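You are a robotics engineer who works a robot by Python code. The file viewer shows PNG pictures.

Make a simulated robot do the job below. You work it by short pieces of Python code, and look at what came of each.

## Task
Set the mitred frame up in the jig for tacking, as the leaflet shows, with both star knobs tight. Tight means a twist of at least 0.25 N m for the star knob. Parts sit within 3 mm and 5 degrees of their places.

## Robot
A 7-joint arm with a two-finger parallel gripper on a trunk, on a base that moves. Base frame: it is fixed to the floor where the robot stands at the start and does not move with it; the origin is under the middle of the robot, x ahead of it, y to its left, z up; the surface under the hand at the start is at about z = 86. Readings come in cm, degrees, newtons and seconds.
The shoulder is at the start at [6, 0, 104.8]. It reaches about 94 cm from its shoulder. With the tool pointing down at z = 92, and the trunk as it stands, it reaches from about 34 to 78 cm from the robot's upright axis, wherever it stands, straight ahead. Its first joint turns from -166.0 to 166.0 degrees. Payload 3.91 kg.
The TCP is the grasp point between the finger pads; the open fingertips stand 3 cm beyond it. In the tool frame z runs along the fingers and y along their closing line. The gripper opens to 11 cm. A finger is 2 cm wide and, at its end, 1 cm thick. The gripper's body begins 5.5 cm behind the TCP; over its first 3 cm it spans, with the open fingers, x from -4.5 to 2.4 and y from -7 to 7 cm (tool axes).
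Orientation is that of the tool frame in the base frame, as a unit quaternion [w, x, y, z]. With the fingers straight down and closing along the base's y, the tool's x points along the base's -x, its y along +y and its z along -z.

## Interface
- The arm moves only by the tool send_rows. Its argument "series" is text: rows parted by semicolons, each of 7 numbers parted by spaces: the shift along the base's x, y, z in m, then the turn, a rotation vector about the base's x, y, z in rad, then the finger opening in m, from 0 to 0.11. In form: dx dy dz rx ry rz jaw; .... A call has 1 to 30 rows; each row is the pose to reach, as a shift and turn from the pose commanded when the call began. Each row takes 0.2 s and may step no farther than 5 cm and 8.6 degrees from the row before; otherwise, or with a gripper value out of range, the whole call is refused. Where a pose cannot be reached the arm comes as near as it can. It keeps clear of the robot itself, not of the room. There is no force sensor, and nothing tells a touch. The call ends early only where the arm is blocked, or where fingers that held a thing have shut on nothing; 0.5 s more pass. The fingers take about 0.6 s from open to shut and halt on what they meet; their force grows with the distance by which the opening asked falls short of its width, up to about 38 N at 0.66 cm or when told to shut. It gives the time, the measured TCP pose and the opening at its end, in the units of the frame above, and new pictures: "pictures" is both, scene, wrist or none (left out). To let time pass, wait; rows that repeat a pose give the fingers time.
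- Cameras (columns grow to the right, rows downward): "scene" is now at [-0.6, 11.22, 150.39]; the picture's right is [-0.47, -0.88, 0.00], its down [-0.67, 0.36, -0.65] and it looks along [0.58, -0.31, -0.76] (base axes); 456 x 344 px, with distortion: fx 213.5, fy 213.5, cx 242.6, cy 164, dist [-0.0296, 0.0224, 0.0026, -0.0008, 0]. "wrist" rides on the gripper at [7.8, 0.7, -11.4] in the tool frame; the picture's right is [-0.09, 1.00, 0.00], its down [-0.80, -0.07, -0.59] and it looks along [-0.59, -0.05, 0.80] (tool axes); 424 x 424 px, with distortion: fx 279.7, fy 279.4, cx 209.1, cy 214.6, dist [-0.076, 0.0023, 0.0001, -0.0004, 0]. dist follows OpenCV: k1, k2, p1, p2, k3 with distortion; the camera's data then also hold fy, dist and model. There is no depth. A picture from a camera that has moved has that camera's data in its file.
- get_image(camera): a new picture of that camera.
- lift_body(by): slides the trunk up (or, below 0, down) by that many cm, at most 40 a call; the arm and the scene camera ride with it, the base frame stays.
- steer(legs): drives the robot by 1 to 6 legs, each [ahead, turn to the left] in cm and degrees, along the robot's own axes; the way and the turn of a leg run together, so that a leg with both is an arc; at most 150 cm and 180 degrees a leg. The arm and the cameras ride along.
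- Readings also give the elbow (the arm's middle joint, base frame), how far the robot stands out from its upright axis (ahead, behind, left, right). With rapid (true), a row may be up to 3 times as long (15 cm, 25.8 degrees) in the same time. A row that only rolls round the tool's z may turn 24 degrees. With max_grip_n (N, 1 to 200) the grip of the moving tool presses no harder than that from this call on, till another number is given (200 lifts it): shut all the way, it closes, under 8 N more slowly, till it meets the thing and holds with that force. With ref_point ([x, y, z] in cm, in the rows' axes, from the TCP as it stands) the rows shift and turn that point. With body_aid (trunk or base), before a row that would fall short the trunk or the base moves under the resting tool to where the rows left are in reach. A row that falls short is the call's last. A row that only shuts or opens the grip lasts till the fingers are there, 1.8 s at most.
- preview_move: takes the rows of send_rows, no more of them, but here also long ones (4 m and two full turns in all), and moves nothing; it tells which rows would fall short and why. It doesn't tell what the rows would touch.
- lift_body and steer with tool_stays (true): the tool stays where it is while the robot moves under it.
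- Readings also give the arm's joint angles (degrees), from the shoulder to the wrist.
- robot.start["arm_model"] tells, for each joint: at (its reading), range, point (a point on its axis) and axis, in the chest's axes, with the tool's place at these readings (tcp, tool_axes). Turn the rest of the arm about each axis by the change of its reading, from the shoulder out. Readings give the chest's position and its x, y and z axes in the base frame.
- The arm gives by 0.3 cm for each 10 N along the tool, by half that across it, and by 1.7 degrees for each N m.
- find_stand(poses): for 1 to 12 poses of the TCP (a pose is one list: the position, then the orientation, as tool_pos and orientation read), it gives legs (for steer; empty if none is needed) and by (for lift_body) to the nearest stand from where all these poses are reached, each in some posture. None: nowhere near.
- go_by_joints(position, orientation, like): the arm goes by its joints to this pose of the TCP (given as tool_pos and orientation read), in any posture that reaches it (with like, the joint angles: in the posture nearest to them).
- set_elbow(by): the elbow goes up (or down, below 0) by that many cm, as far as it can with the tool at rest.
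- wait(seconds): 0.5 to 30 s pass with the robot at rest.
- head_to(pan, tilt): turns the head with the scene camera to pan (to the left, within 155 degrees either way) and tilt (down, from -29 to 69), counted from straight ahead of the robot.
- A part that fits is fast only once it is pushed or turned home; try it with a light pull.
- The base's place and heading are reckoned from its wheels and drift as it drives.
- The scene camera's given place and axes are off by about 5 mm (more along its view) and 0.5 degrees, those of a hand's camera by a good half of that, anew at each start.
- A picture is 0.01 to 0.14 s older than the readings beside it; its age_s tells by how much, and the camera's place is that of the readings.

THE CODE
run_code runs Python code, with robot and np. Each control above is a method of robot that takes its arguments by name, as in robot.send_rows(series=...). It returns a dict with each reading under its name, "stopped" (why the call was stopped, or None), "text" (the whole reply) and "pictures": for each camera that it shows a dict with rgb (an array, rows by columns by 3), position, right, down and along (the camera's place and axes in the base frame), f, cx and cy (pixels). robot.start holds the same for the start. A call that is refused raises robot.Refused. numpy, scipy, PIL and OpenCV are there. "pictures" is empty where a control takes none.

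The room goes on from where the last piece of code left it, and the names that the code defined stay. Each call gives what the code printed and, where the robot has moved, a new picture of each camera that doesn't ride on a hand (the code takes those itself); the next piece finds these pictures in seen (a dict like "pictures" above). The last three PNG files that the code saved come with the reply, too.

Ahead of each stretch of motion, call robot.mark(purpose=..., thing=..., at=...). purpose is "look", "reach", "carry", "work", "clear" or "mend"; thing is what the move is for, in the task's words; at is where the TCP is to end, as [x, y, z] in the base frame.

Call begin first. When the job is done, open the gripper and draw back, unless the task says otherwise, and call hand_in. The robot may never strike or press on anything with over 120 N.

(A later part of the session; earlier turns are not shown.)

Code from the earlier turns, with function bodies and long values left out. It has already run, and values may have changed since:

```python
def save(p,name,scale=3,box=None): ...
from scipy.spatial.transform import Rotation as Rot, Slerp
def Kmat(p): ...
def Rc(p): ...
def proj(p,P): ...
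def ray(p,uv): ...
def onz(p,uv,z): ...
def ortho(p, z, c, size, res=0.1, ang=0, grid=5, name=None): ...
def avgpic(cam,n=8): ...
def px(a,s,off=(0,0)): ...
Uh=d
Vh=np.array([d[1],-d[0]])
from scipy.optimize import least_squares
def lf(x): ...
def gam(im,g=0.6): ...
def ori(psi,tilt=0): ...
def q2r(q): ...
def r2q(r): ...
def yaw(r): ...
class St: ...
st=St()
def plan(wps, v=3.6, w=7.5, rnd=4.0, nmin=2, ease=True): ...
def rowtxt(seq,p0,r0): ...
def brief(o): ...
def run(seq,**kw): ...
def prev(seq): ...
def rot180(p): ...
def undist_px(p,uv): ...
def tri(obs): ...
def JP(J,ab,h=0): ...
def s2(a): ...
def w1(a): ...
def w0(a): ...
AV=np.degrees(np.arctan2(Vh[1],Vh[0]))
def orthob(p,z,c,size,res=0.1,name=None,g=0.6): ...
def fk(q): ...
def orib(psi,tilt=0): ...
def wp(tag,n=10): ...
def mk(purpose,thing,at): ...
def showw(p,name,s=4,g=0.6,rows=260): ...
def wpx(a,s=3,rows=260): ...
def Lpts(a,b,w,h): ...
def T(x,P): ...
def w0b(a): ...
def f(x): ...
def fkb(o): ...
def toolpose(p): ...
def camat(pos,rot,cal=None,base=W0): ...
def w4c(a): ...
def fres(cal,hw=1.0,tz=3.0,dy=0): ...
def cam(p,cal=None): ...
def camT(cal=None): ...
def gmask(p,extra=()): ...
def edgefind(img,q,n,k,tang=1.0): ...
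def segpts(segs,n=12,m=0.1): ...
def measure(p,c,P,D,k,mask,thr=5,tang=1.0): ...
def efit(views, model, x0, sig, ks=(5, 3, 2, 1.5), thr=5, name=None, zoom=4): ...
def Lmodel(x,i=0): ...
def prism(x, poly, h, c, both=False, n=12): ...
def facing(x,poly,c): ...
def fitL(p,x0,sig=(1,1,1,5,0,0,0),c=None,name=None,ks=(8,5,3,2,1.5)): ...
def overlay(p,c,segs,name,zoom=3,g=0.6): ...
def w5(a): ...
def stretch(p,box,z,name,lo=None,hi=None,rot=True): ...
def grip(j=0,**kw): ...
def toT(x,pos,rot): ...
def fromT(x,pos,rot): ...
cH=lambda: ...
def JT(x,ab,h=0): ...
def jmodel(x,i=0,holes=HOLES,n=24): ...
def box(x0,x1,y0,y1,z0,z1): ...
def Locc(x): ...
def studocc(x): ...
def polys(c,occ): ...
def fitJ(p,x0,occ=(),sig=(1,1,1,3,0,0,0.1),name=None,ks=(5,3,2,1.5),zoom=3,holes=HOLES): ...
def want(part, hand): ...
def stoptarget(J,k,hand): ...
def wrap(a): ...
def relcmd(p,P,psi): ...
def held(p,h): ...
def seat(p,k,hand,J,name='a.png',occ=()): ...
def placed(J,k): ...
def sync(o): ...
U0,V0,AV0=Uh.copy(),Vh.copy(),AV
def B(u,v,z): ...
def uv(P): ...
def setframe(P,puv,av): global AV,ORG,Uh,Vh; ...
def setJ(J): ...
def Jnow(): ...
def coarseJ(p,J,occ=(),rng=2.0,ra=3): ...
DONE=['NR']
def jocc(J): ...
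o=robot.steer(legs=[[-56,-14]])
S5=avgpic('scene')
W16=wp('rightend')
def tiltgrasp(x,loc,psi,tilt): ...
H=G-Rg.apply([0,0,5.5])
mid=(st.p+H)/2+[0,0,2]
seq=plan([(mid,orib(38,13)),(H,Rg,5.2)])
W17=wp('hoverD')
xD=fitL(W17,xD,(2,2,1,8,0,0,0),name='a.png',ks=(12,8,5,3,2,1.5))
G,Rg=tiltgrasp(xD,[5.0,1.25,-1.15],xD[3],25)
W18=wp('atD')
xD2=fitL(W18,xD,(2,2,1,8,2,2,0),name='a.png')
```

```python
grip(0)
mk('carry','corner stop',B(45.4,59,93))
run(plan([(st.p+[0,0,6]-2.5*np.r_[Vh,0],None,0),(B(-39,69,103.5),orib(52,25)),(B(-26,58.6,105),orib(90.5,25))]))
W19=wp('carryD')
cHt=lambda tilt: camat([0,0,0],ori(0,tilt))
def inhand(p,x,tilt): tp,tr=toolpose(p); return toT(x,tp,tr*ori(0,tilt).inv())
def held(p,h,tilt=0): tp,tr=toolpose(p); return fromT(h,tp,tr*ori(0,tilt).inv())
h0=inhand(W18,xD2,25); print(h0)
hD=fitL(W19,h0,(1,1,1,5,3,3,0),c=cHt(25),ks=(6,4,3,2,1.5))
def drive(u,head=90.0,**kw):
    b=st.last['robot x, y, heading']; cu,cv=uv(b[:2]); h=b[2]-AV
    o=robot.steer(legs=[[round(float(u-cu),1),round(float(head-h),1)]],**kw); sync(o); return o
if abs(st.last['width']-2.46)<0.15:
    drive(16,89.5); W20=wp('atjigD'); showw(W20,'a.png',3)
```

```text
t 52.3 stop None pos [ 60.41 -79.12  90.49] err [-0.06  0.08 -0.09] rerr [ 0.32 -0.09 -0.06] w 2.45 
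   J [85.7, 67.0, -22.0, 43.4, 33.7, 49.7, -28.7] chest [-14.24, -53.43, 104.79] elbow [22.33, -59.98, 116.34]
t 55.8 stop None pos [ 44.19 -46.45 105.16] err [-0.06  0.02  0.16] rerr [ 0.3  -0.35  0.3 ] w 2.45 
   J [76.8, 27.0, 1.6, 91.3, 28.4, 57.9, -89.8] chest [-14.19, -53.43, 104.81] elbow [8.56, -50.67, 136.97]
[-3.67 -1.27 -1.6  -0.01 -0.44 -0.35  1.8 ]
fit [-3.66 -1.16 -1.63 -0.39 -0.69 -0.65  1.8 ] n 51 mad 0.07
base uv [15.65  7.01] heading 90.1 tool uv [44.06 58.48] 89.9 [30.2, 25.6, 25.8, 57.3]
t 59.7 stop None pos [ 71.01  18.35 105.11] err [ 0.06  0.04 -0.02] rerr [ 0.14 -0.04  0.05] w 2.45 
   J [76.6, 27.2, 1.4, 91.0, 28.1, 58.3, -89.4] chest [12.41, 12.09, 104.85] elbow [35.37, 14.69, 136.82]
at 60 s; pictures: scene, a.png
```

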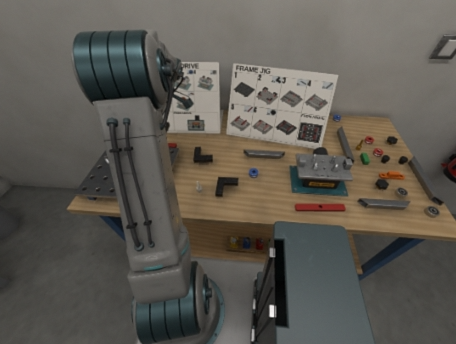

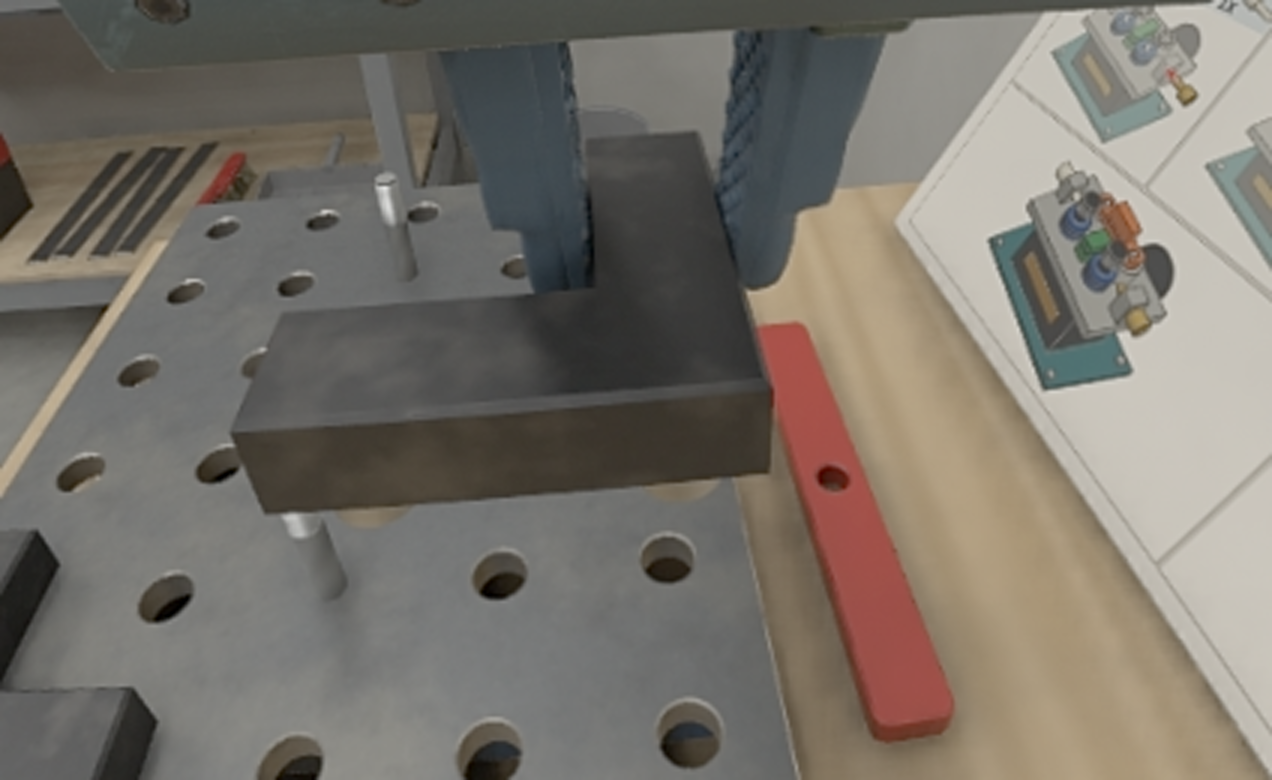

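```python
def Locc2(x): return Locc(x)+[T(x,box(a-.8,a+.8,b-.8,b+.8,-1.8,-3)) for a,b in ((1.25,1.25),(6.25,1.25),(1.25,6.25))]
occ=Locc2(held(W20,hD,25))
Jc=coarseJ(W20,Jnow(),occ+jocc(Jnow()),2.25,2); J20=fitJ(W20,Jc,occ+jocc(Jc),ks=(3,2,1.5),name='b.png'); setJ(J20)
fitJ(W20,J20,occ+jocc(Jc),(1,1,1,3,1,1,0.1),ks=(2,1.5))
def relcmd(p,P,psi,tilt=0):
    tp,tr=toolpose(p); d=P-tp; dy=wrap(psi-yaw(tr)); print('to go',d,round(dy,2))
    return p['cmd'][0]+d, Rot.from_euler('z',dy,degrees=True)*p['cmd'][1]
Pc,Rcm=relcmd(W20,*stoptarget(J20,'FR',hD))
if abs(J20[2]-89.4)<0.3 and np.linalg.norm(Pc[:2]-st.p[:2])<3:
    mk('carry','corner stop',Pc)
    run(plan([(Pc+[0,0,5],Rcm),(Pc+[0,0,1.7],Rcm)],v=3)); W21=wp('nearFR')
    hD=fitL(W21,hD,(1,1,1,5,3,3,0),c=cHt(25),ks=(3,2,1.5))
    J21=fitJ(W21,J20,Locc2(held(W21,hD,25))+jocc(J20),ks=(4,3,2,1.5),name='a.png'); Pc2,Rc2=relcmd(W21,*stoptarget(J21,'FR',hD)); print(Pc,Pc2)
```

```text
coarse 7307 -0.5 0.25 0.0
fit [ 66.03  32.2   89.26 -22.03   0.     0.     0.79] n 309 mad 0.15
drift [-0.21 -0.09] -0.31 base uv [15.76  7.32] heading 89.7
fit [ 66.03  32.18  89.27 -22.04  -0.03  -0.05   0.79] n 309 mad 0.15
to go [  0.52   0.72 -12.35] 0.98
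t 62.0 stop None pos [71.41 19.18 94.47] err [-0.06  0.15 -0.01] rerr [0.04 0.15 0.21] w 2.45 
   J [77.4, 35.8, 3.7, 95.9, 31.2, 46.3, -96.7] chest [12.42, 12.11, 104.85] elbow [39.59, 13.99, 133.49]
fit [-3.65 -1.15 -1.65 -0.4  -0.74 -0.64  1.8 ] n 45 mad 0.07
fit [ 65.97  32.15  89.36 -21.98   0.     0.     0.78] n 165 mad 0.18
to go [ 0.03 -0.13 -1.57] -0.07
[71.47 19.03 92.78] [71.5 18.9 92.9]
at 62 s; pictures: scene, b.png, a.png
```

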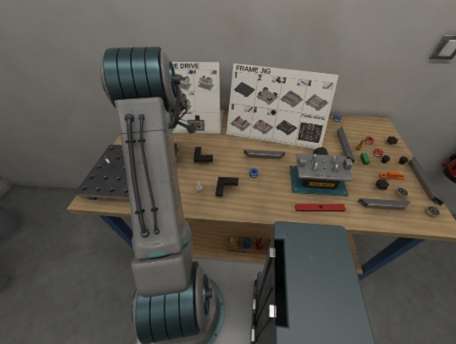

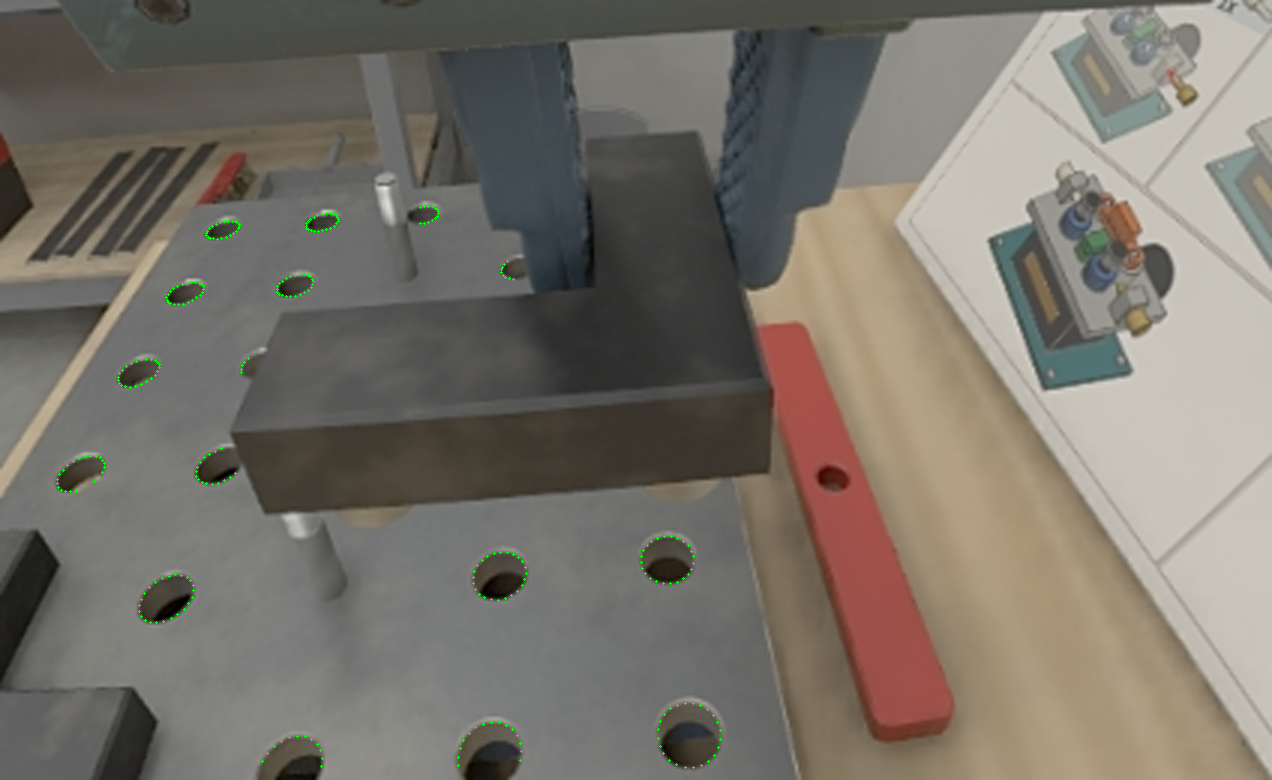

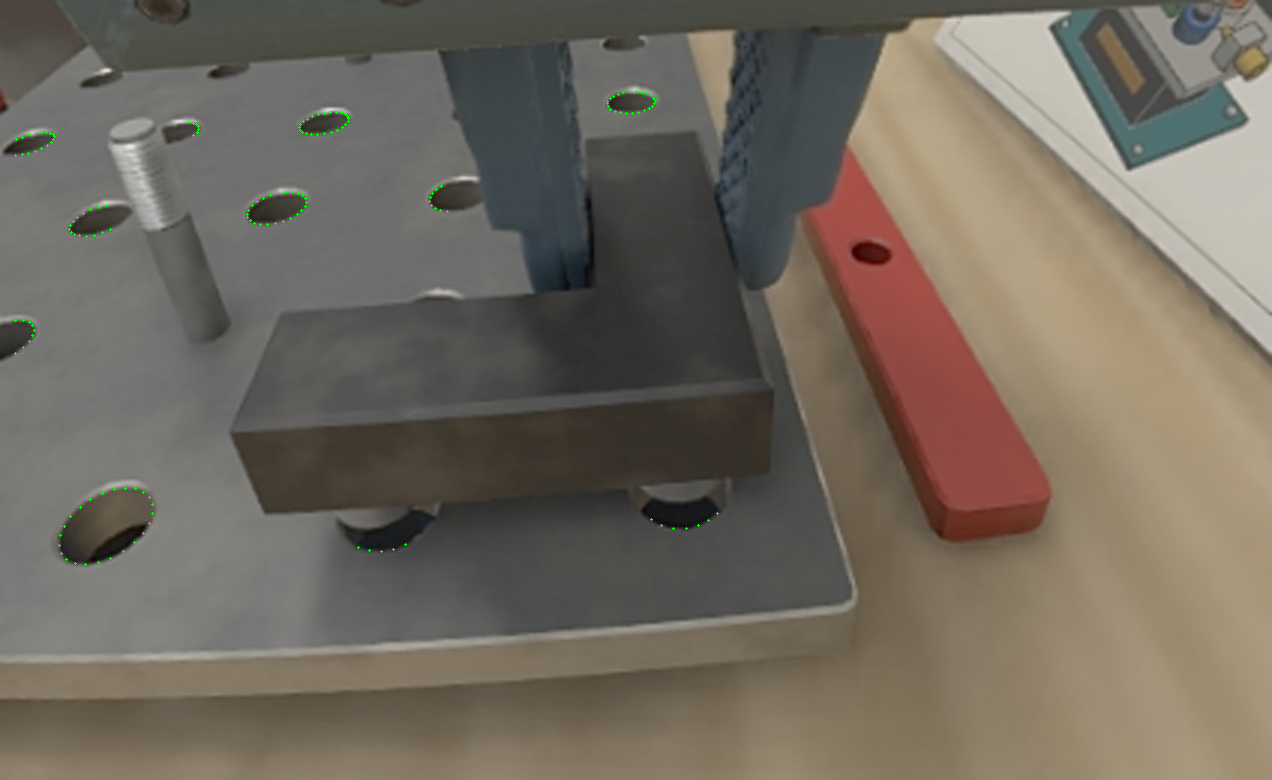

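```python
def level(Pc,Rcm,h,frac=1.0,pm=(3.75,3.75,-3)):
    Rz=Rot.from_euler('z',yaw(Rcm),degrees=True); Rp=Rz*Rot.from_euler('ZYX',[h[3],h[4]*frac,h[5]*frac],degrees=True); Rw=Rz*Rot.from_euler('z',h[3],degrees=True)
    dR=Rw*Rp.inv(); a=Rz.apply(T(h,pm)); return Pc+a-dR.apply(a),dR*Rcm
def seat(p,k,hand,J,tilt=0,name='a.png'):
    h=fitL(p,hand,(1,1,1,5,3,3,0),c=cHt(tilt),ks=(6,3,2,1.5))
    Jn=fitJ(p,J,Locc2(held(p,h,tilt))+jocc(J),ks=(4,3,2,1.5),name=name)
    return h,Jn,relcmd(p,*stoptarget(Jn,k,h))
Pc,Rcm=level(Pc2,Rc2,hD,0.7)
mk('work','corner stop',Pc)
run([(Pc+[0,0,z],Rcm,0) for z in (1.4,1.15,0.85,0.45,0.05,-0.35,-0.7)]); W22=wp('inFR')
h,J22,_=seat(W22,'FR',hD,J21,25)
```

```text
t 63.5 stop None pos [71.59 19.19 92.99] err [0.04 0.27 0.81] rerr [ 0.34 -0.3  -0.06] w 2.45 
   J [77.7, 37.6, 4.0, 95.9, 31.7, 44.8, -97.5] chest [12.41, 12.16, 104.84] elbow [40.52, 13.26, 132.7]
fit [-3.85 -1.09 -1.51 -1.63 -3.22 -2.36  1.8 ] n 45 mad 0.11
fit [ 66.05  32.16  89.35 -21.98   0.     0.     0.79] n 124 mad 0.17
to go [-0.14 -0.01 -0.19] 1.4
at 64 s; pictures: scene, a.png
```

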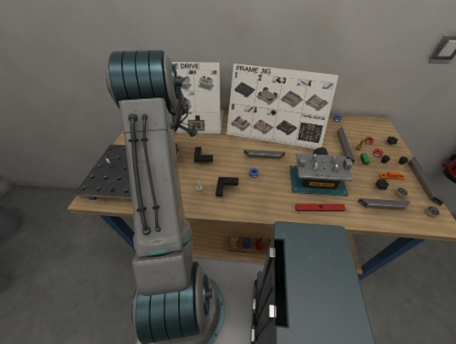

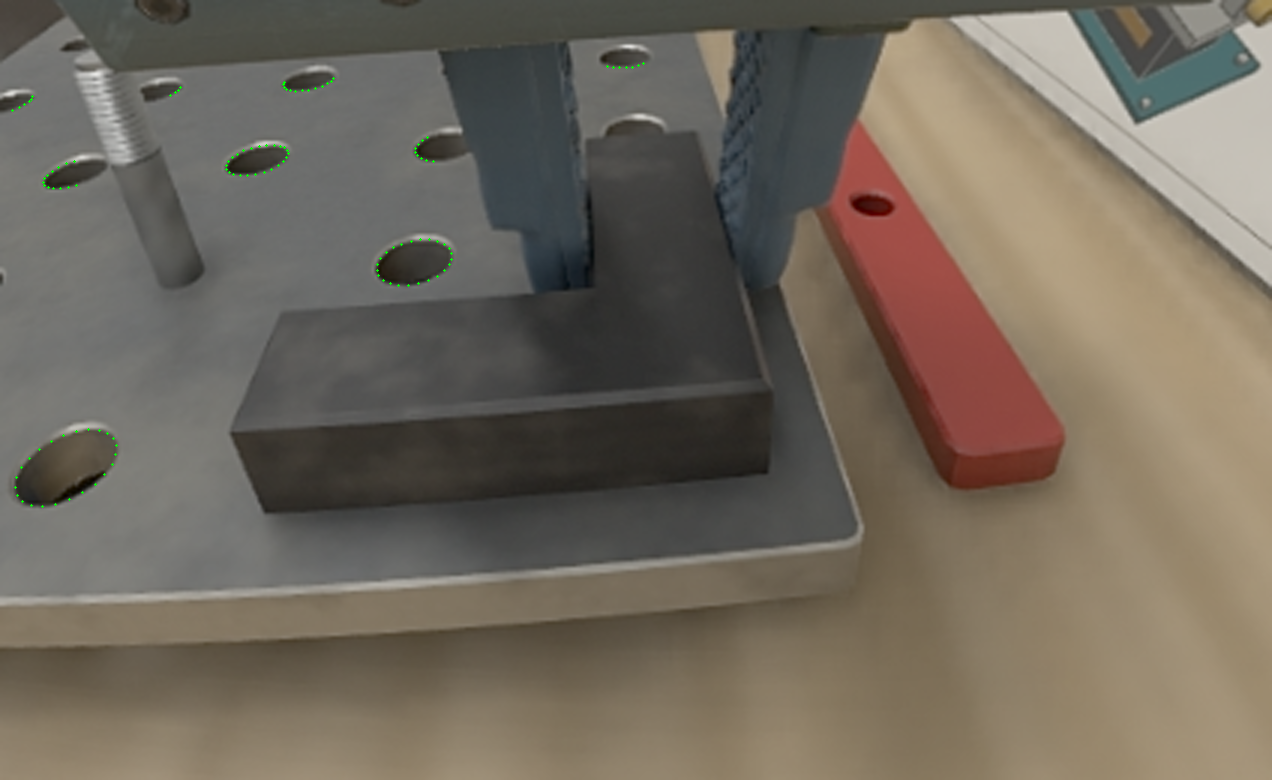

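```python
P_,_=relcmd(W22,*stoptarget(J22,'FR',hD))
assert np.linalg.norm(P_-st.p)<0.2
DONE.append('FR')
xA=np.r_[B(32.7,56.0,88.98),AV-80,0,0,1.8]
G=T(xA,[1.25,4.7,1.7]); Rg=ori(xA[3]+90)
mk('clear','corner stop',Pc+[0,0,4])
run([(Pc+[0,0,-0.15],Rcm,0),(Pc+[0,0,-0.15],Rcm,4.6)])
mk('reach','corner stop',G)
run(plan([(Pc+[0,0,4.5]-1.2*np.r_[Uh,0],None,4.8),(G+[0,0,7]+3*np.r_[Uh,0],orib(22,3),5.2),(G+[0,0,5],Rg,5.2)],rnd=2)); W23=wp('hoverA')
xA=fitL(W23,xA,(2,2,1,8,0,0,0),name='a.png',ks=(12,8,5,3,2,1.5))
```

```text
to go [-0.05 -0.09  0.01] 0.17
t 65.0 stop None pos [71.59 19.2  92.71] err [ 0.04  0.28 -0.02] rerr [ 0.18 -0.    0.28] w 4.58 
   J [77.5, 37.7, 3.9, 95.7, 31.3, 45.1, -97.4] chest [12.43, 12.19, 104.86] elbow [40.66, 13.58, 132.42]
t 68.3 stop None pos [68.3   6.93 95.79] err [-0.02  0.05  0.11] rerr [ 0.19 -0.37 -0.03] w 5.17 
   J [59.1, 36.6, -28.5, 93.4, 20.6, 54.8, -15.0] chest [12.41, 12.15, 104.86] elbow [40.1, 19.9, 132.95]
fit [  63.83    9.29   88.99 -103.48    0.      0.      1.8 ] n 72 mad 0.07
at 68 s; pictures: scene, a.png
```

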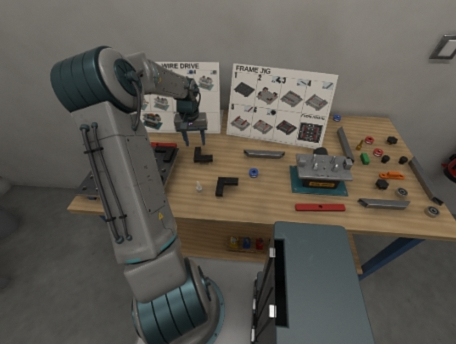

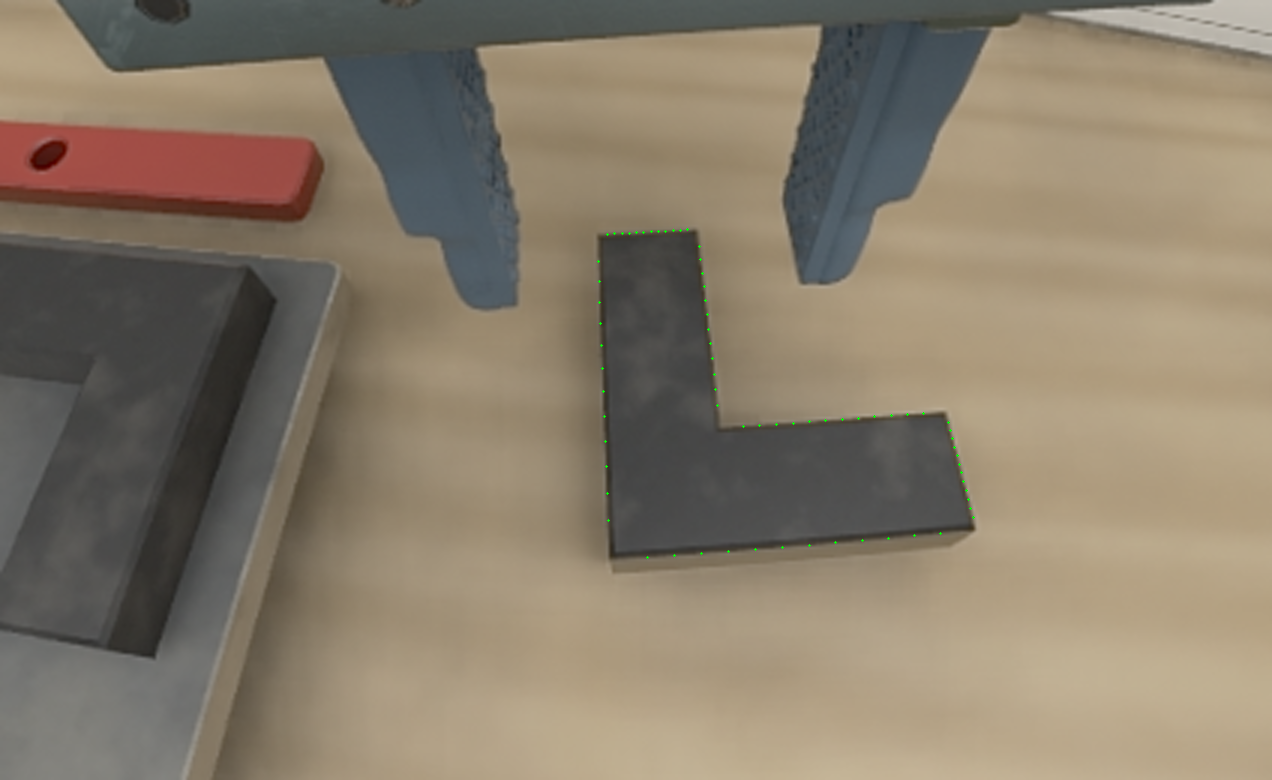

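```python
def jaw(j): return [(st.p,st.r,j)]
G=T(xA,[1.25,4.7,1.65]); Rg=ori(xA[3]+90)
mk('reach','corner stop',G)
run(plan([(G+[0,0,2.5],Rg,5.2),(G,Rg,5.2)],v=1.5)); W24=wp('atA'); xA2=fitL(W24,xA,(2,2,1,8,2,2,0),name='b.png')
assert np.abs(xA2-xA)[:3].max()<0.3 and efit.M[0][0].sum()>50
o=grip(0); assert abs(o['width']-2.46)<0.15
hA=inhand(W24,xA2,0); JJ=np.mean([J21,J22],0); setJ(JJ)
Pt,psi=stoptarget(JJ,'NL',hA); Rt=ori(psi)
mk('carry','corner stop',Pt)
def atz(p,z): return np.r_[p[:2],z]
run(plan([(atz(st.p,101.5),None,0),(atz(Pt,101.5),Rt),(Pt+[0,0,2.1],Rt)],rnd=5)); W25=wp('nearNL')
hA,J25,(Pc2,Rc2)=seat(W25,'NL',hA,JJ)
```

```text
t 70.5 stop None pos [67.99  7.09 90.54] err [-0.12  0.11 -0.1 ] rerr [ 0.19 -0.37  0.04] w 5.17 
   J [60.2, 40.8, -26.7, 95.6, 23.2, 48.8, -15.8] chest [12.43, 12.17, 104.86] elbow [42.24, 19.62, 131.64]
fit [  63.81    9.35   89.01 -103.68    0.17   -0.34    1.8 ] n 72 mad 0.06
t 71.1 stop None pos [68.    7.08 90.58] err [-0.11  0.1  -0.06] rerr [ 0.19 -0.37  0.04] w 2.46 
   J [60.3, 40.8, -26.7, 95.5, 23.1, 49.0, -15.7] chest [12.42, 12.18, 104.86] elbow [42.24, 19.62, 131.64]
drift [-0.2  -0.19] -0.26 base uv [15.84  7.29] heading 89.7
t 75.2 stop None pos [64.84 46.21 94.77] err [ 0.18  0.01 -0.13] rerr [-0.02 -0.11  0.08] w 2.47 
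   J [20.1, 41.1, -27.1, 86.6, 20.8, 56.9, 36.5] chest [12.45, 12.2, 104.88] elbow [34.9, 36.95, 131.1]
fit [ -4.7    1.3   -1.63 -90.38  -0.76  -0.37   1.8 ] n 55 mad 0.09
fit [ 65.92  32.32  89.39 -21.94   0.     0.     0.79] n 142 mad 0.1
to go [-0.26  0.14 -1.95] 0.05
at 75 s; pictures: scene, b.png, a.png
```

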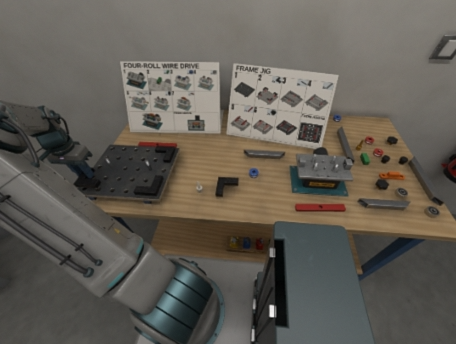

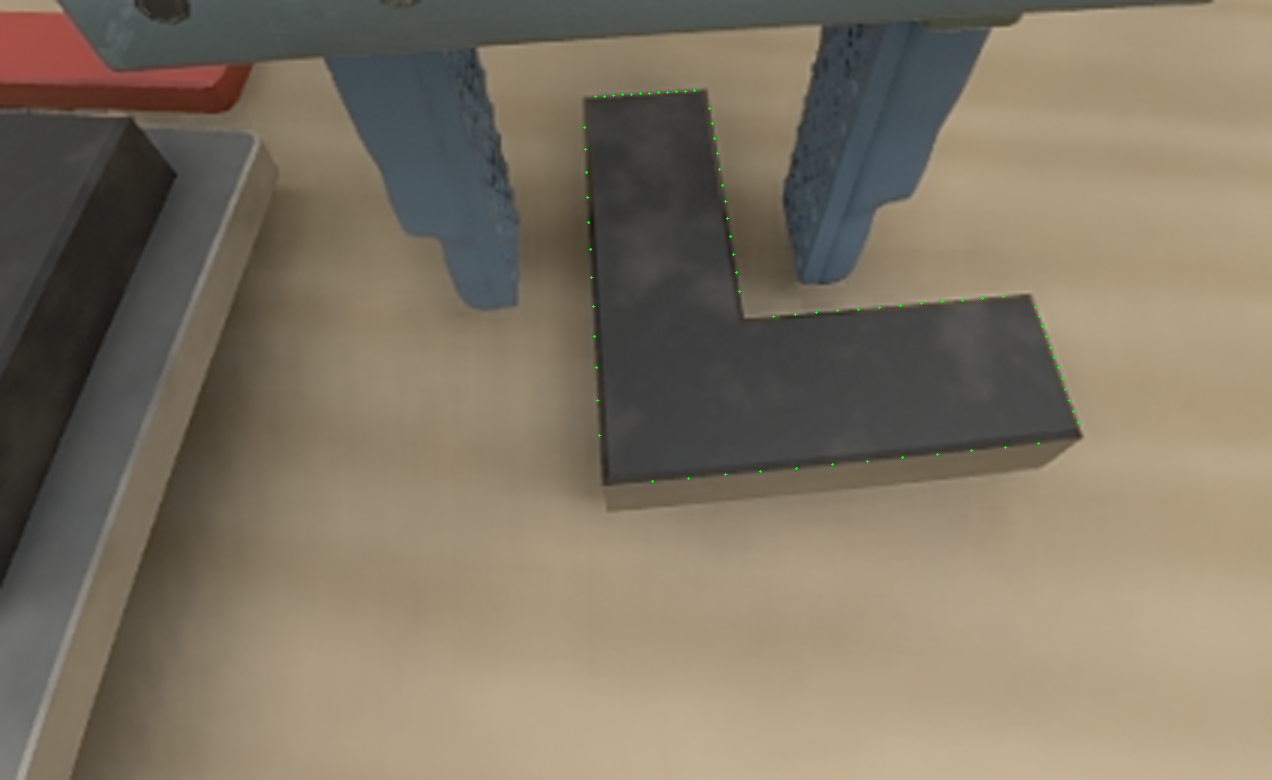

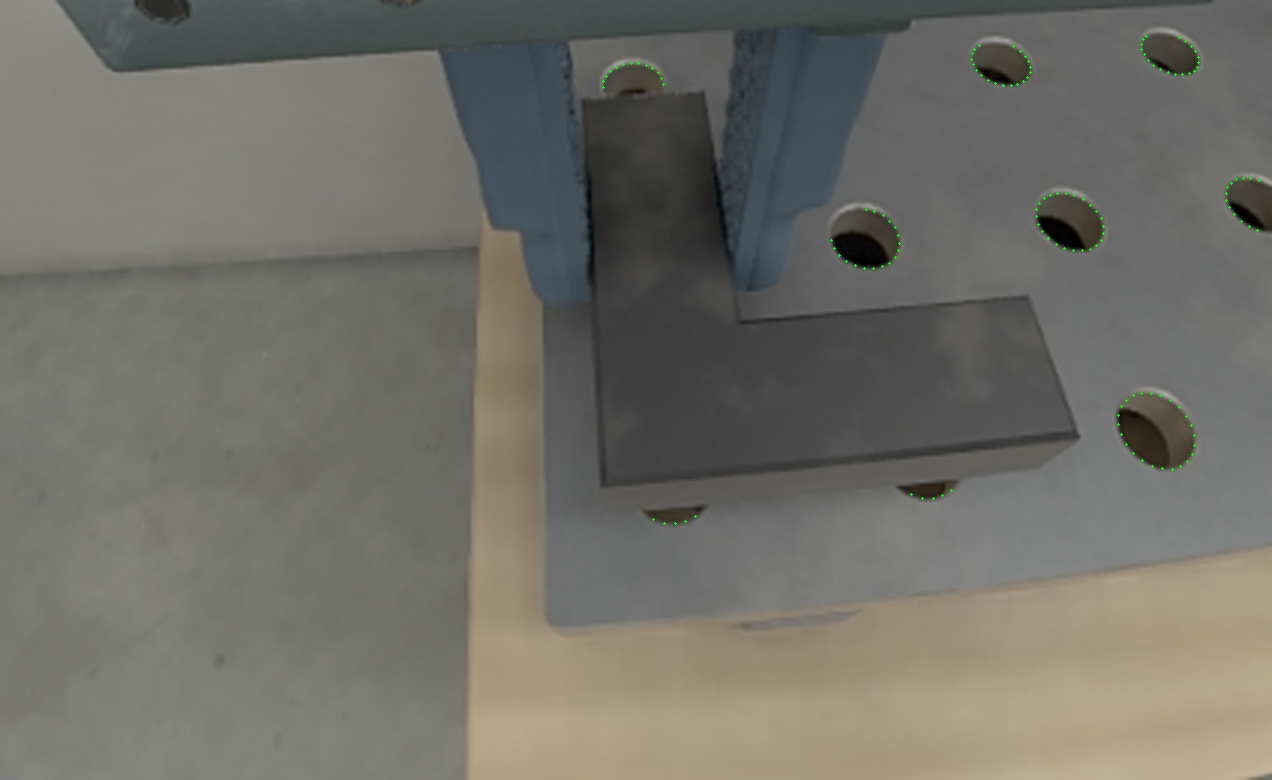

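```python
Pc,Rcm=level(Pc2,Rc2,hA,0.4)
mk('work','corner stop',Pc)
run([(Pc+[0,0,z],Rcm,0) for z in (1.65,1.35,1.0,0.55,0.1,-0.35,-0.75)]); W26=wp('inNL')
def seated(p,k,h,J,tilt=0):
    Jn=fitJ(p,J,Locc2(held(p,h,tilt))+jocc(J),ks=(4,3,2,1.5),name='a.png'); fitL(p,h,(.3,.3,.3,1,1,1,0),c=cHt(tilt),ks=(2,1.5))
    P_,_=relcmd(p,*stoptarget(Jn,k,h)); return Jn,np.linalg.norm(P_-p['cmd'][0])
J26,e=seated(W26,'NL',hA,J25)
```

```text
t 76.8 stop None pos [64.51 46.45 92.91] err [0.13 0.13 0.69] rerr [-0.25  0.14  0.03] w 2.47 
   J [20.3, 42.6, -26.4, 87.5, 21.5, 54.8, 36.2] chest [12.44, 12.18, 104.92] elbow [34.9, 37.24, 130.52]
fit [ 65.93  32.28  89.39 -22.02   0.     0.     0.8 ] n 63 mad 0.07
fit [ -4.71   1.3   -1.62 -90.33  -0.73  -0.54   1.8 ] n 56 mad 0.09
to go [ 0.06 -0.05 -0.07] -0.0
at 77 s; pictures: scene, a.png
```

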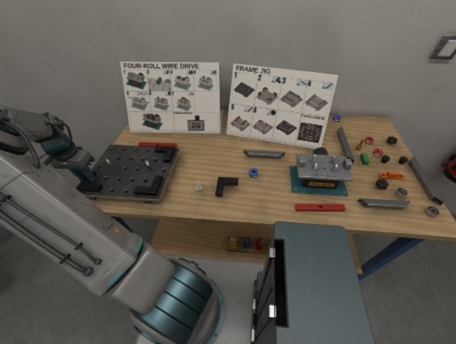

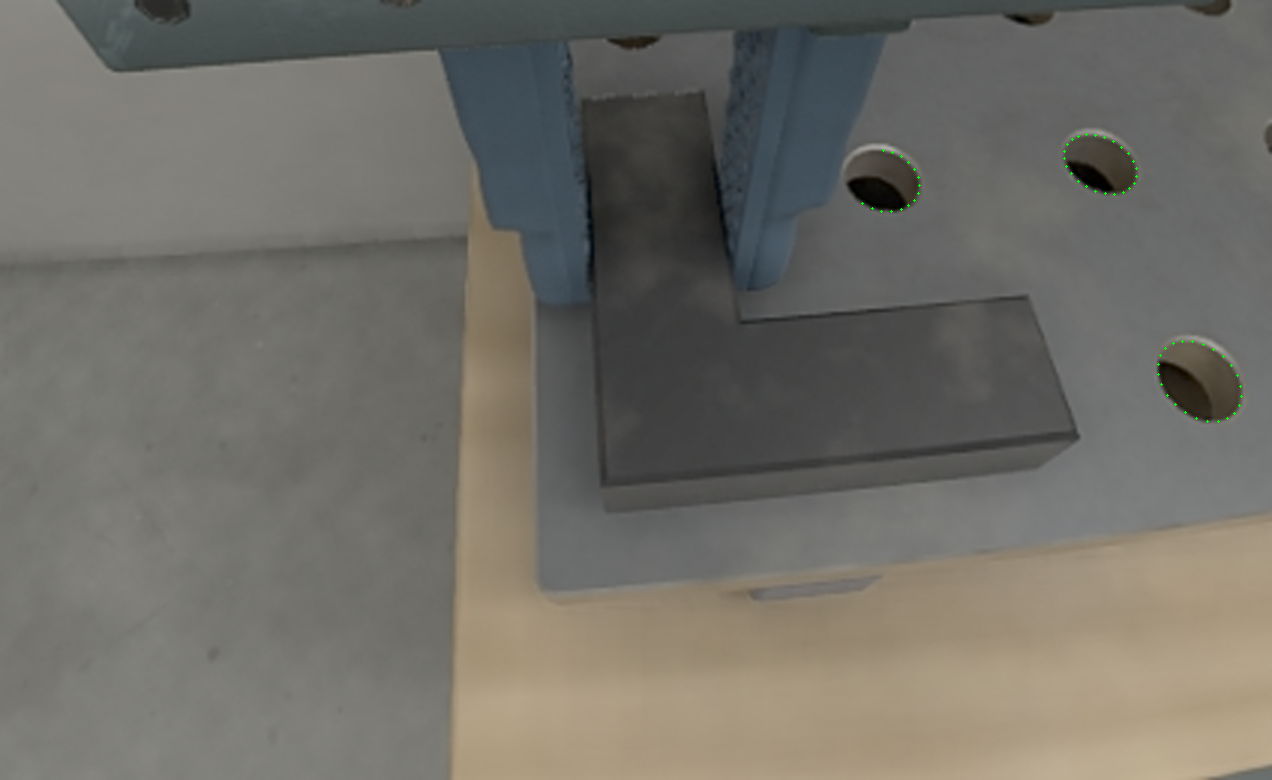

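```python
DONE.append('NL')
def old(P): P=np.asarray(P,float); return B(P[:2]@U0,P[:2]@V0,P[2])
xB=np.r_[old([53.06,2.3,88.98]),AV+181.4,0,0,1.8]
G=T(xB,[4.7,1.25,1.7]); Rg=ori(xB[3]-180)
mk('clear','corner stop',atz(Pc,100))
run([(Pc+[0,0,-0.15],Rcm,0),(Pc+[0,0,-0.15],Rcm,4.6)])
mk('reach','corner stop',G)
run(plan([(atz(Pc,100),None,4.8),(atz(G,99.5),Rg,5.2),(G+[0,0,5],Rg,5.2)],rnd=4)); W27=wp('hoverB')
xB=fitL(W27,xB,(2,2,1,8,0,0,0),name='a.png',ks=(8,5,3,2,1.5))
```

```text
t 77.5 stop None pos [64.36 46.47 92.85] err [-0.02  0.15  0.03] rerr [-0.14  0.11  0.03] w 4.56 
   J [20.2, 42.4, -26.4, 87.8, 21.5, 54.7, 36.2] chest [12.49, 12.21, 104.88] elbow [35.08, 37.07, 130.5]
t 81.8 stop None pos [47.9   2.59 95.67] err [-0.13  0.23 -0.01] rerr [ 0.28 -0.4  -0.04] w 5.14 
   J [54.8, 15.8, -42.0, 129.5, 17.1, 39.6, -20.9] chest [12.48, 12.17, 104.74] elbow [28.05, 18.55, 140.47]
fit [ 52.77   2.01  88.91 159.45   0.     0.     1.8 ] n 50 mad 0.11
at 82 s; pictures: scene, a.png
```

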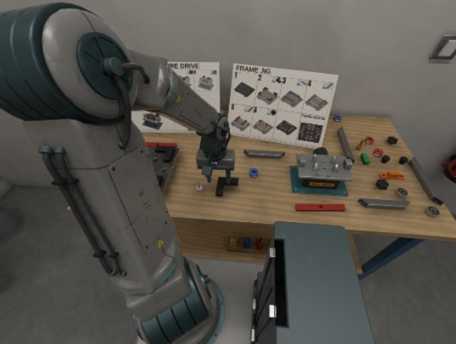

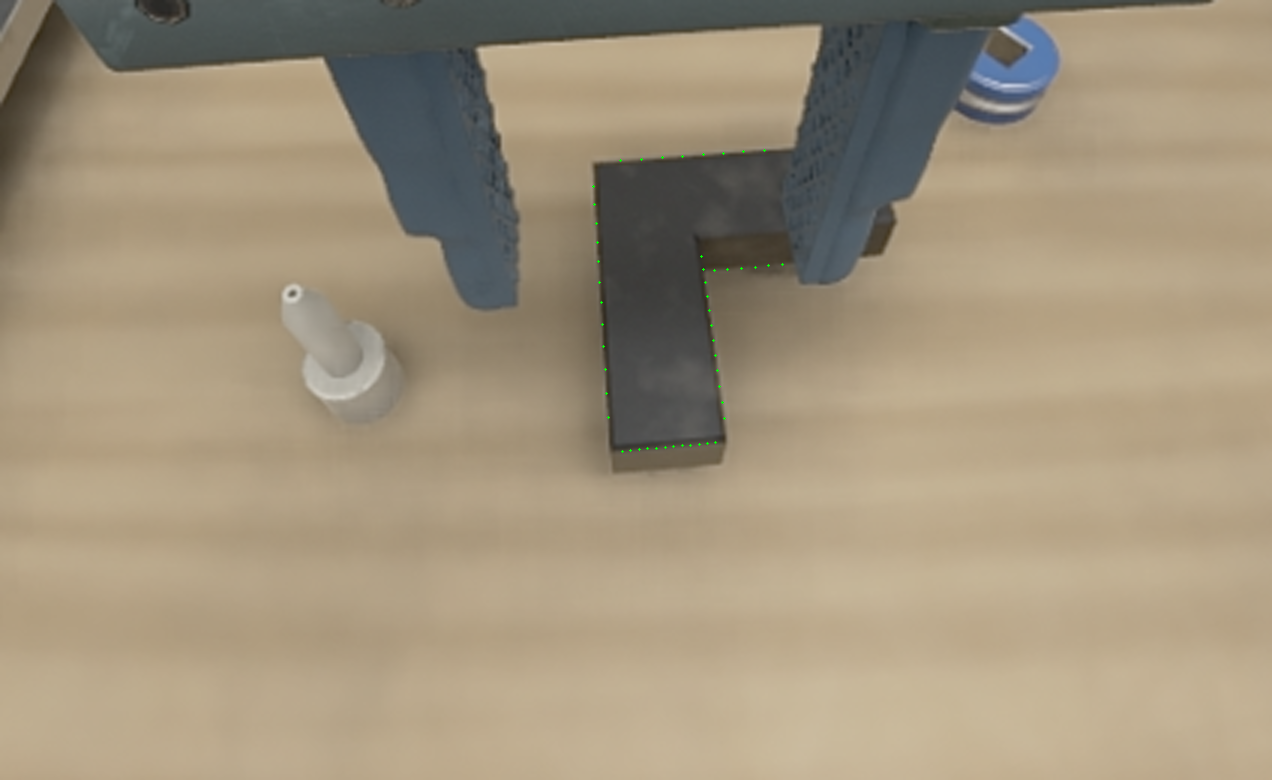

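```python
xB[2]=88.97; G=T(xB,[4.7,1.25,1.65]); Rg=ori(xB[3]-180); G=G-atz(toolpose(W27)[0]-st.p,0)
mk('reach','corner stop',G)
run(plan([(G+[0,0,2.5],Rg,5.2),(G,Rg,5.2)],v=1.5)); W28=wp('atB'); xB2=fitL(W28,xB,(2,2,1,8,0,0,0),name='b.png',ks=(5,3,2,1.5))
assert np.abs(xB2-xB)[:3].max()<0.3 and efit.M[0][0].sum()>35
o=grip(0); assert abs(o['width']-2.46)<0.15
hB=inhand(W28,xB2,0); JJ=np.mean([J25,J26],0)
Pt,psi=stoptarget(JJ,'FL',hB); Rt=ori(psi)
mk('carry','corner stop',Pt)
run(plan([(atz(st.p,101.5),None,0),(atz(Pt,101),Rt),(Pt+[0,0,2.1],Rt)],rnd=4)); W29=wp('nearFL')
hB=fitL(W29,hB,(.3,.3,.2,1,.5,.3,0),c=cH(),ks=(4,3,2,1.5),name='b.png')
J29=fitJ(W29,JJ,Locc2(held(W29,hB))+jocc(JJ),ks=(5,3,2,1.5),name='a.png'); Pc2,Rc2=relcmd(W29,*stoptarget(J29,'FL',hB))
```

```text
t 83.4 stop None pos [48.08  2.41 90.67] err [0.03 0.09 0.05] rerr [ 0.14 -0.49  0.04] w 5.14 
   J [60.8, 22.6, -36.3, 131.3, 25.7, 32.4, -28.7] chest [12.45, 12.16, 104.74] elbow [32.24, 17.41, 138.74]
fit [ 52.76   1.93  89.01 159.18   0.     0.     1.8 ] n 36 mad 0.06
t 83.9 stop None pos [48.07  2.41 90.65] err [0.02 0.09 0.03] rerr [ 0.21 -0.15  0.04] w 2.45 
   J [60.7, 22.8, -36.4, 131.1, 25.4, 32.9, -28.4] chest [12.47, 12.16, 104.74] elbow [32.38, 17.55, 138.62]
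t 88.6 stop None pos [77.07 41.48 95.  ] err [0.23 0.14 0.02] rerr [0.13 0.09 0.16] w 2.46 
   J [34.4, 55.4, -27.1, 58.5, 23.6, 70.8, 30.5] chest [12.5, 12.17, 104.74] elbow [43.2, 34.58, 124.06]
fit [  4.58   1.31  -1.65 180.28  -0.45   0.22   1.8 ] n 25 mad 0.11
fit [ 65.92  32.3   89.34 -22.04   0.     0.     0.8 ] n 149 mad 0.11
to go [-0.25 -0.05 -2.14] -0.73
at 89 s; pictures: scene, b.png, a.png
```

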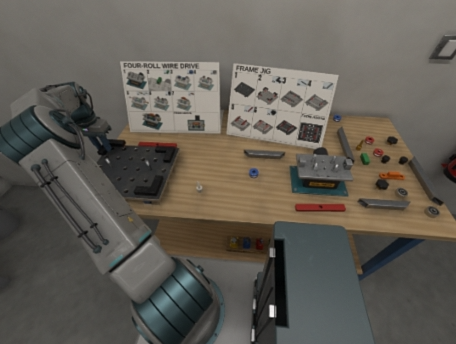

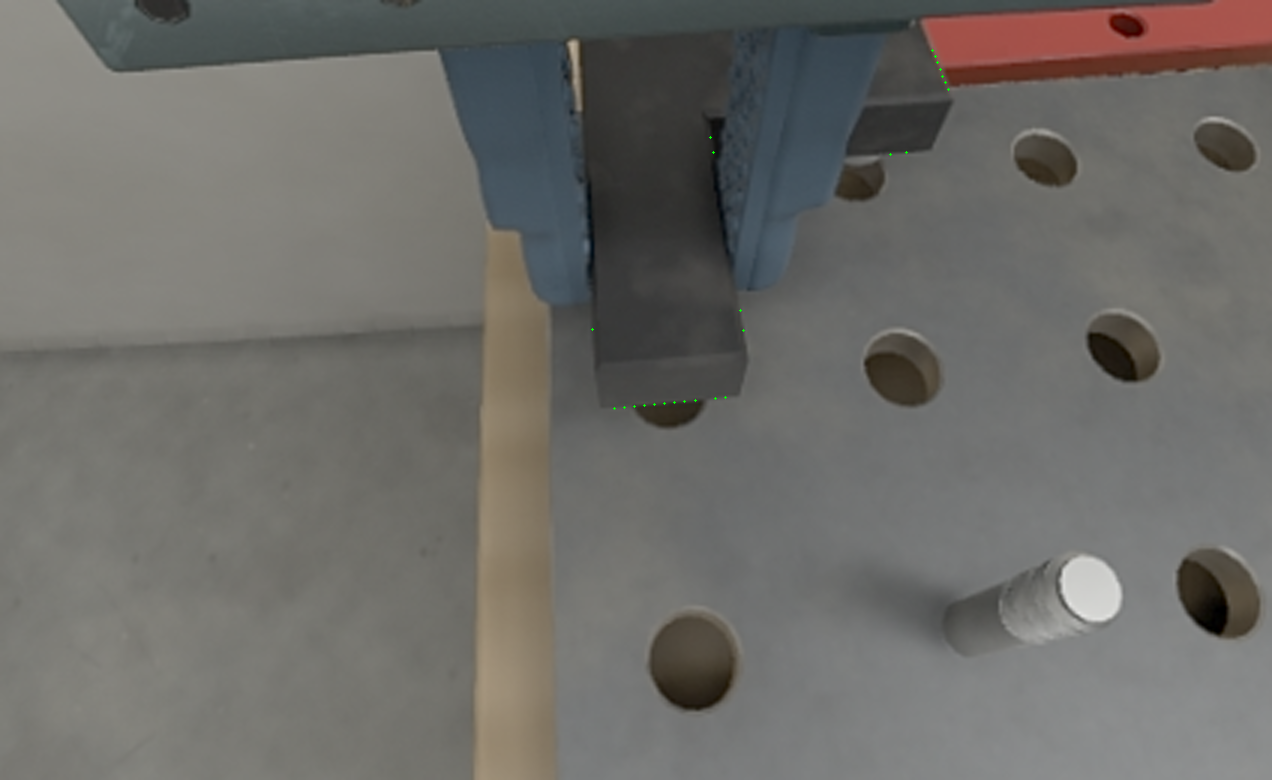

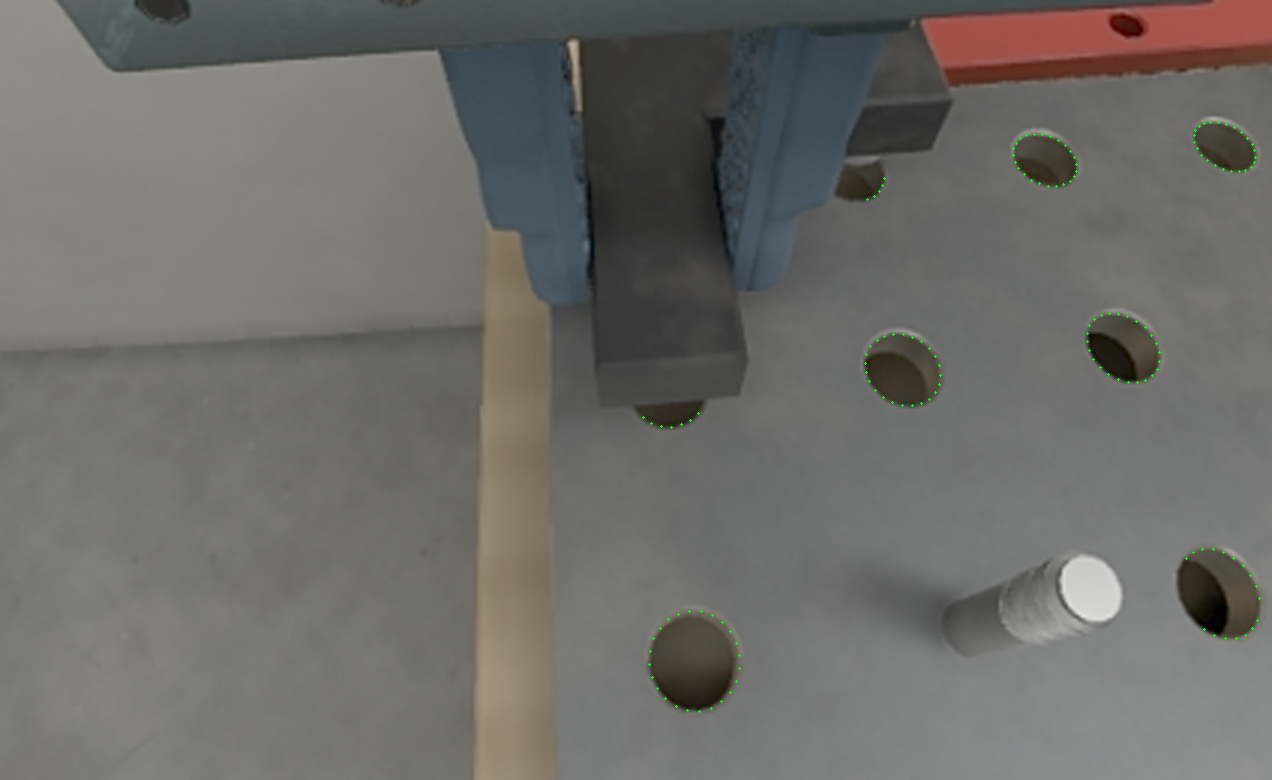

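```python
print(inhand(W28,xB2,0))
ob=[((7.5,0,-0.12),(596,365)),((7.5,2.5,-0.12),(747,355)),((7.5,0,-1.8),(602,407)),((7.5,2.5,-1.8),(741,396)),((2.5,7.5,-0.12),(951,99)),((2.5,7.5,-1.8),(932,149)),((2.5,2.5,-0.12),(706,117))]
pr=np.array([4.65,1.29,-1.65,179.8,0,0])
r=least_squares(lambda x:np.r_[np.ravel([proj(cH(),T(x,a))-wpx(b) for a,b in ob]),0.4*(x-pr)/[.3,.03,.1,.2,.5,.3]],pr); print(r.x,r.fun)
stretch(W29,(185,175,325,315),8,'a.png')
```

```text
[  4.54   1.28  -1.66 179.74  -0.43   0.27   1.8 ]
[  4.63   1.27  -1.64 180.05  -1.39   0.33] [ 0.33 -1.25 -0.55 -0.14  0.59  0.63  0.39  1.09 -0.38 -0.15  0.47  0.01 -0.62 -0.06 -0.02 -0.31  0.04  0.49 -1.11  0.45]
at 89 s; pictures: a.png
```

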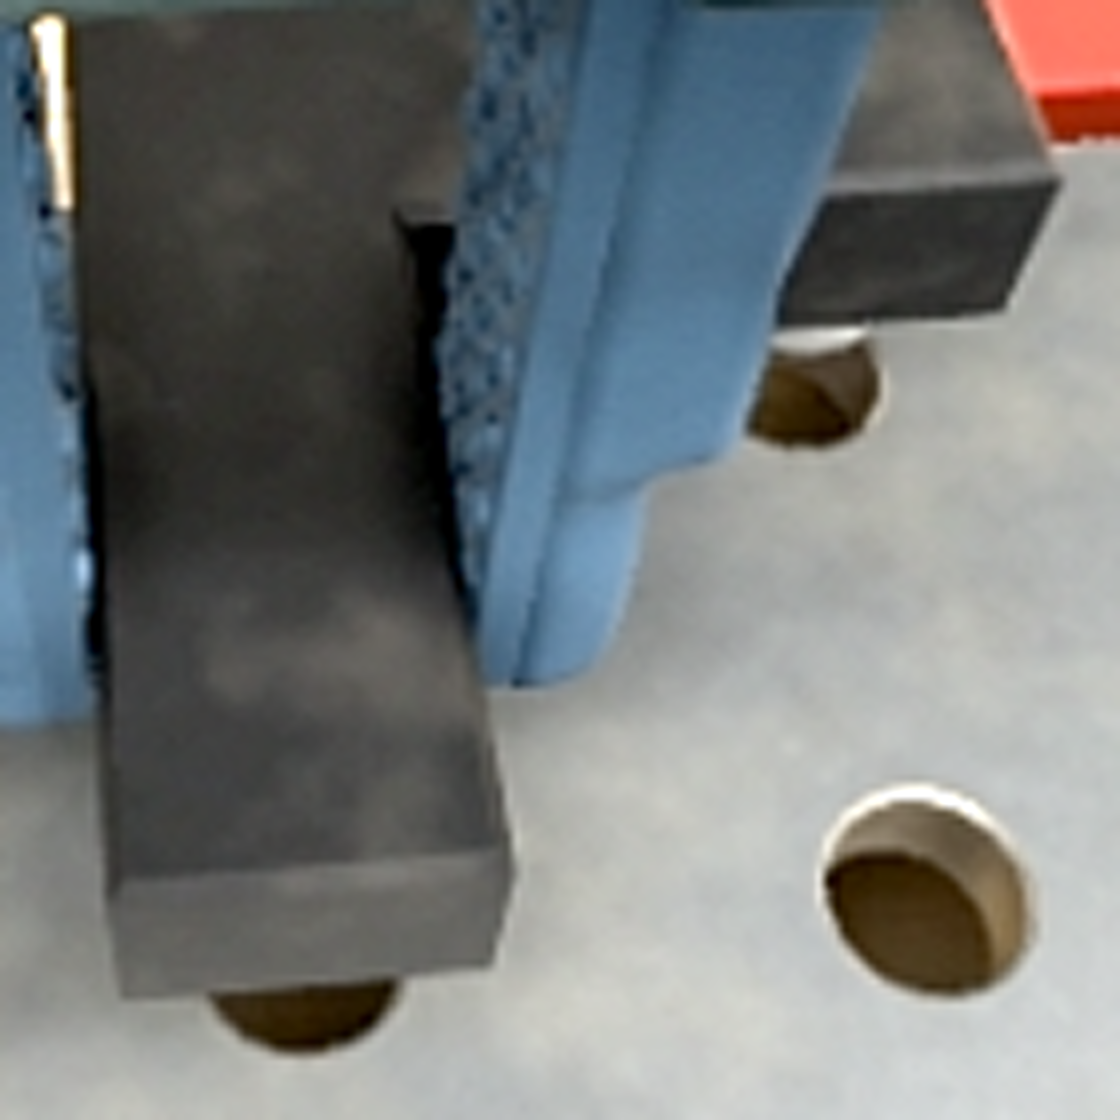

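```python
hB=np.array([4.58,1.28,-1.65,179.9,-0.6,0.25,1.8])
Pc2,Rc2=relcmd(W29,*stoptarget(J29,'FL',hB)); Pc,Rcm=level(Pc2,Rc2,hB,0.4)
mk('work','corner stop',Pc)
run([(Pc+[0,0,z],Rcm,0) for z in (1.75,1.4,1.0,0.55,0.1,-0.35,-0.75)]); W30=wp('inFL')
J30,e=seated(W30,'FL',hB,J29)
```

```text
to go [-0.23 -0.05 -2.15] -0.35
t 90.1 stop None pos [76.77 41.33 92.92] err [0.18 0.04 0.84] rerr [-0.11 -0.3   0.06] w 2.46 
   J [32.9, 56.3, -28.9, 61.1, 25.5, 67.8, 29.7] chest [12.43, 12.15, 104.7] elbow [43.36, 35.32, 123.01]
fit [ 65.95  32.24  89.33 -22.07   0.     0.     0.8 ] n 111 mad 0.11
fit [  4.59   1.3   -1.65 180.14  -0.84  -0.01   1.8 ] n 26 mad 0.1
to go [ 0.11 -0.01 -0.08] 0.04
at 90 s; pictures: scene, a.png
```

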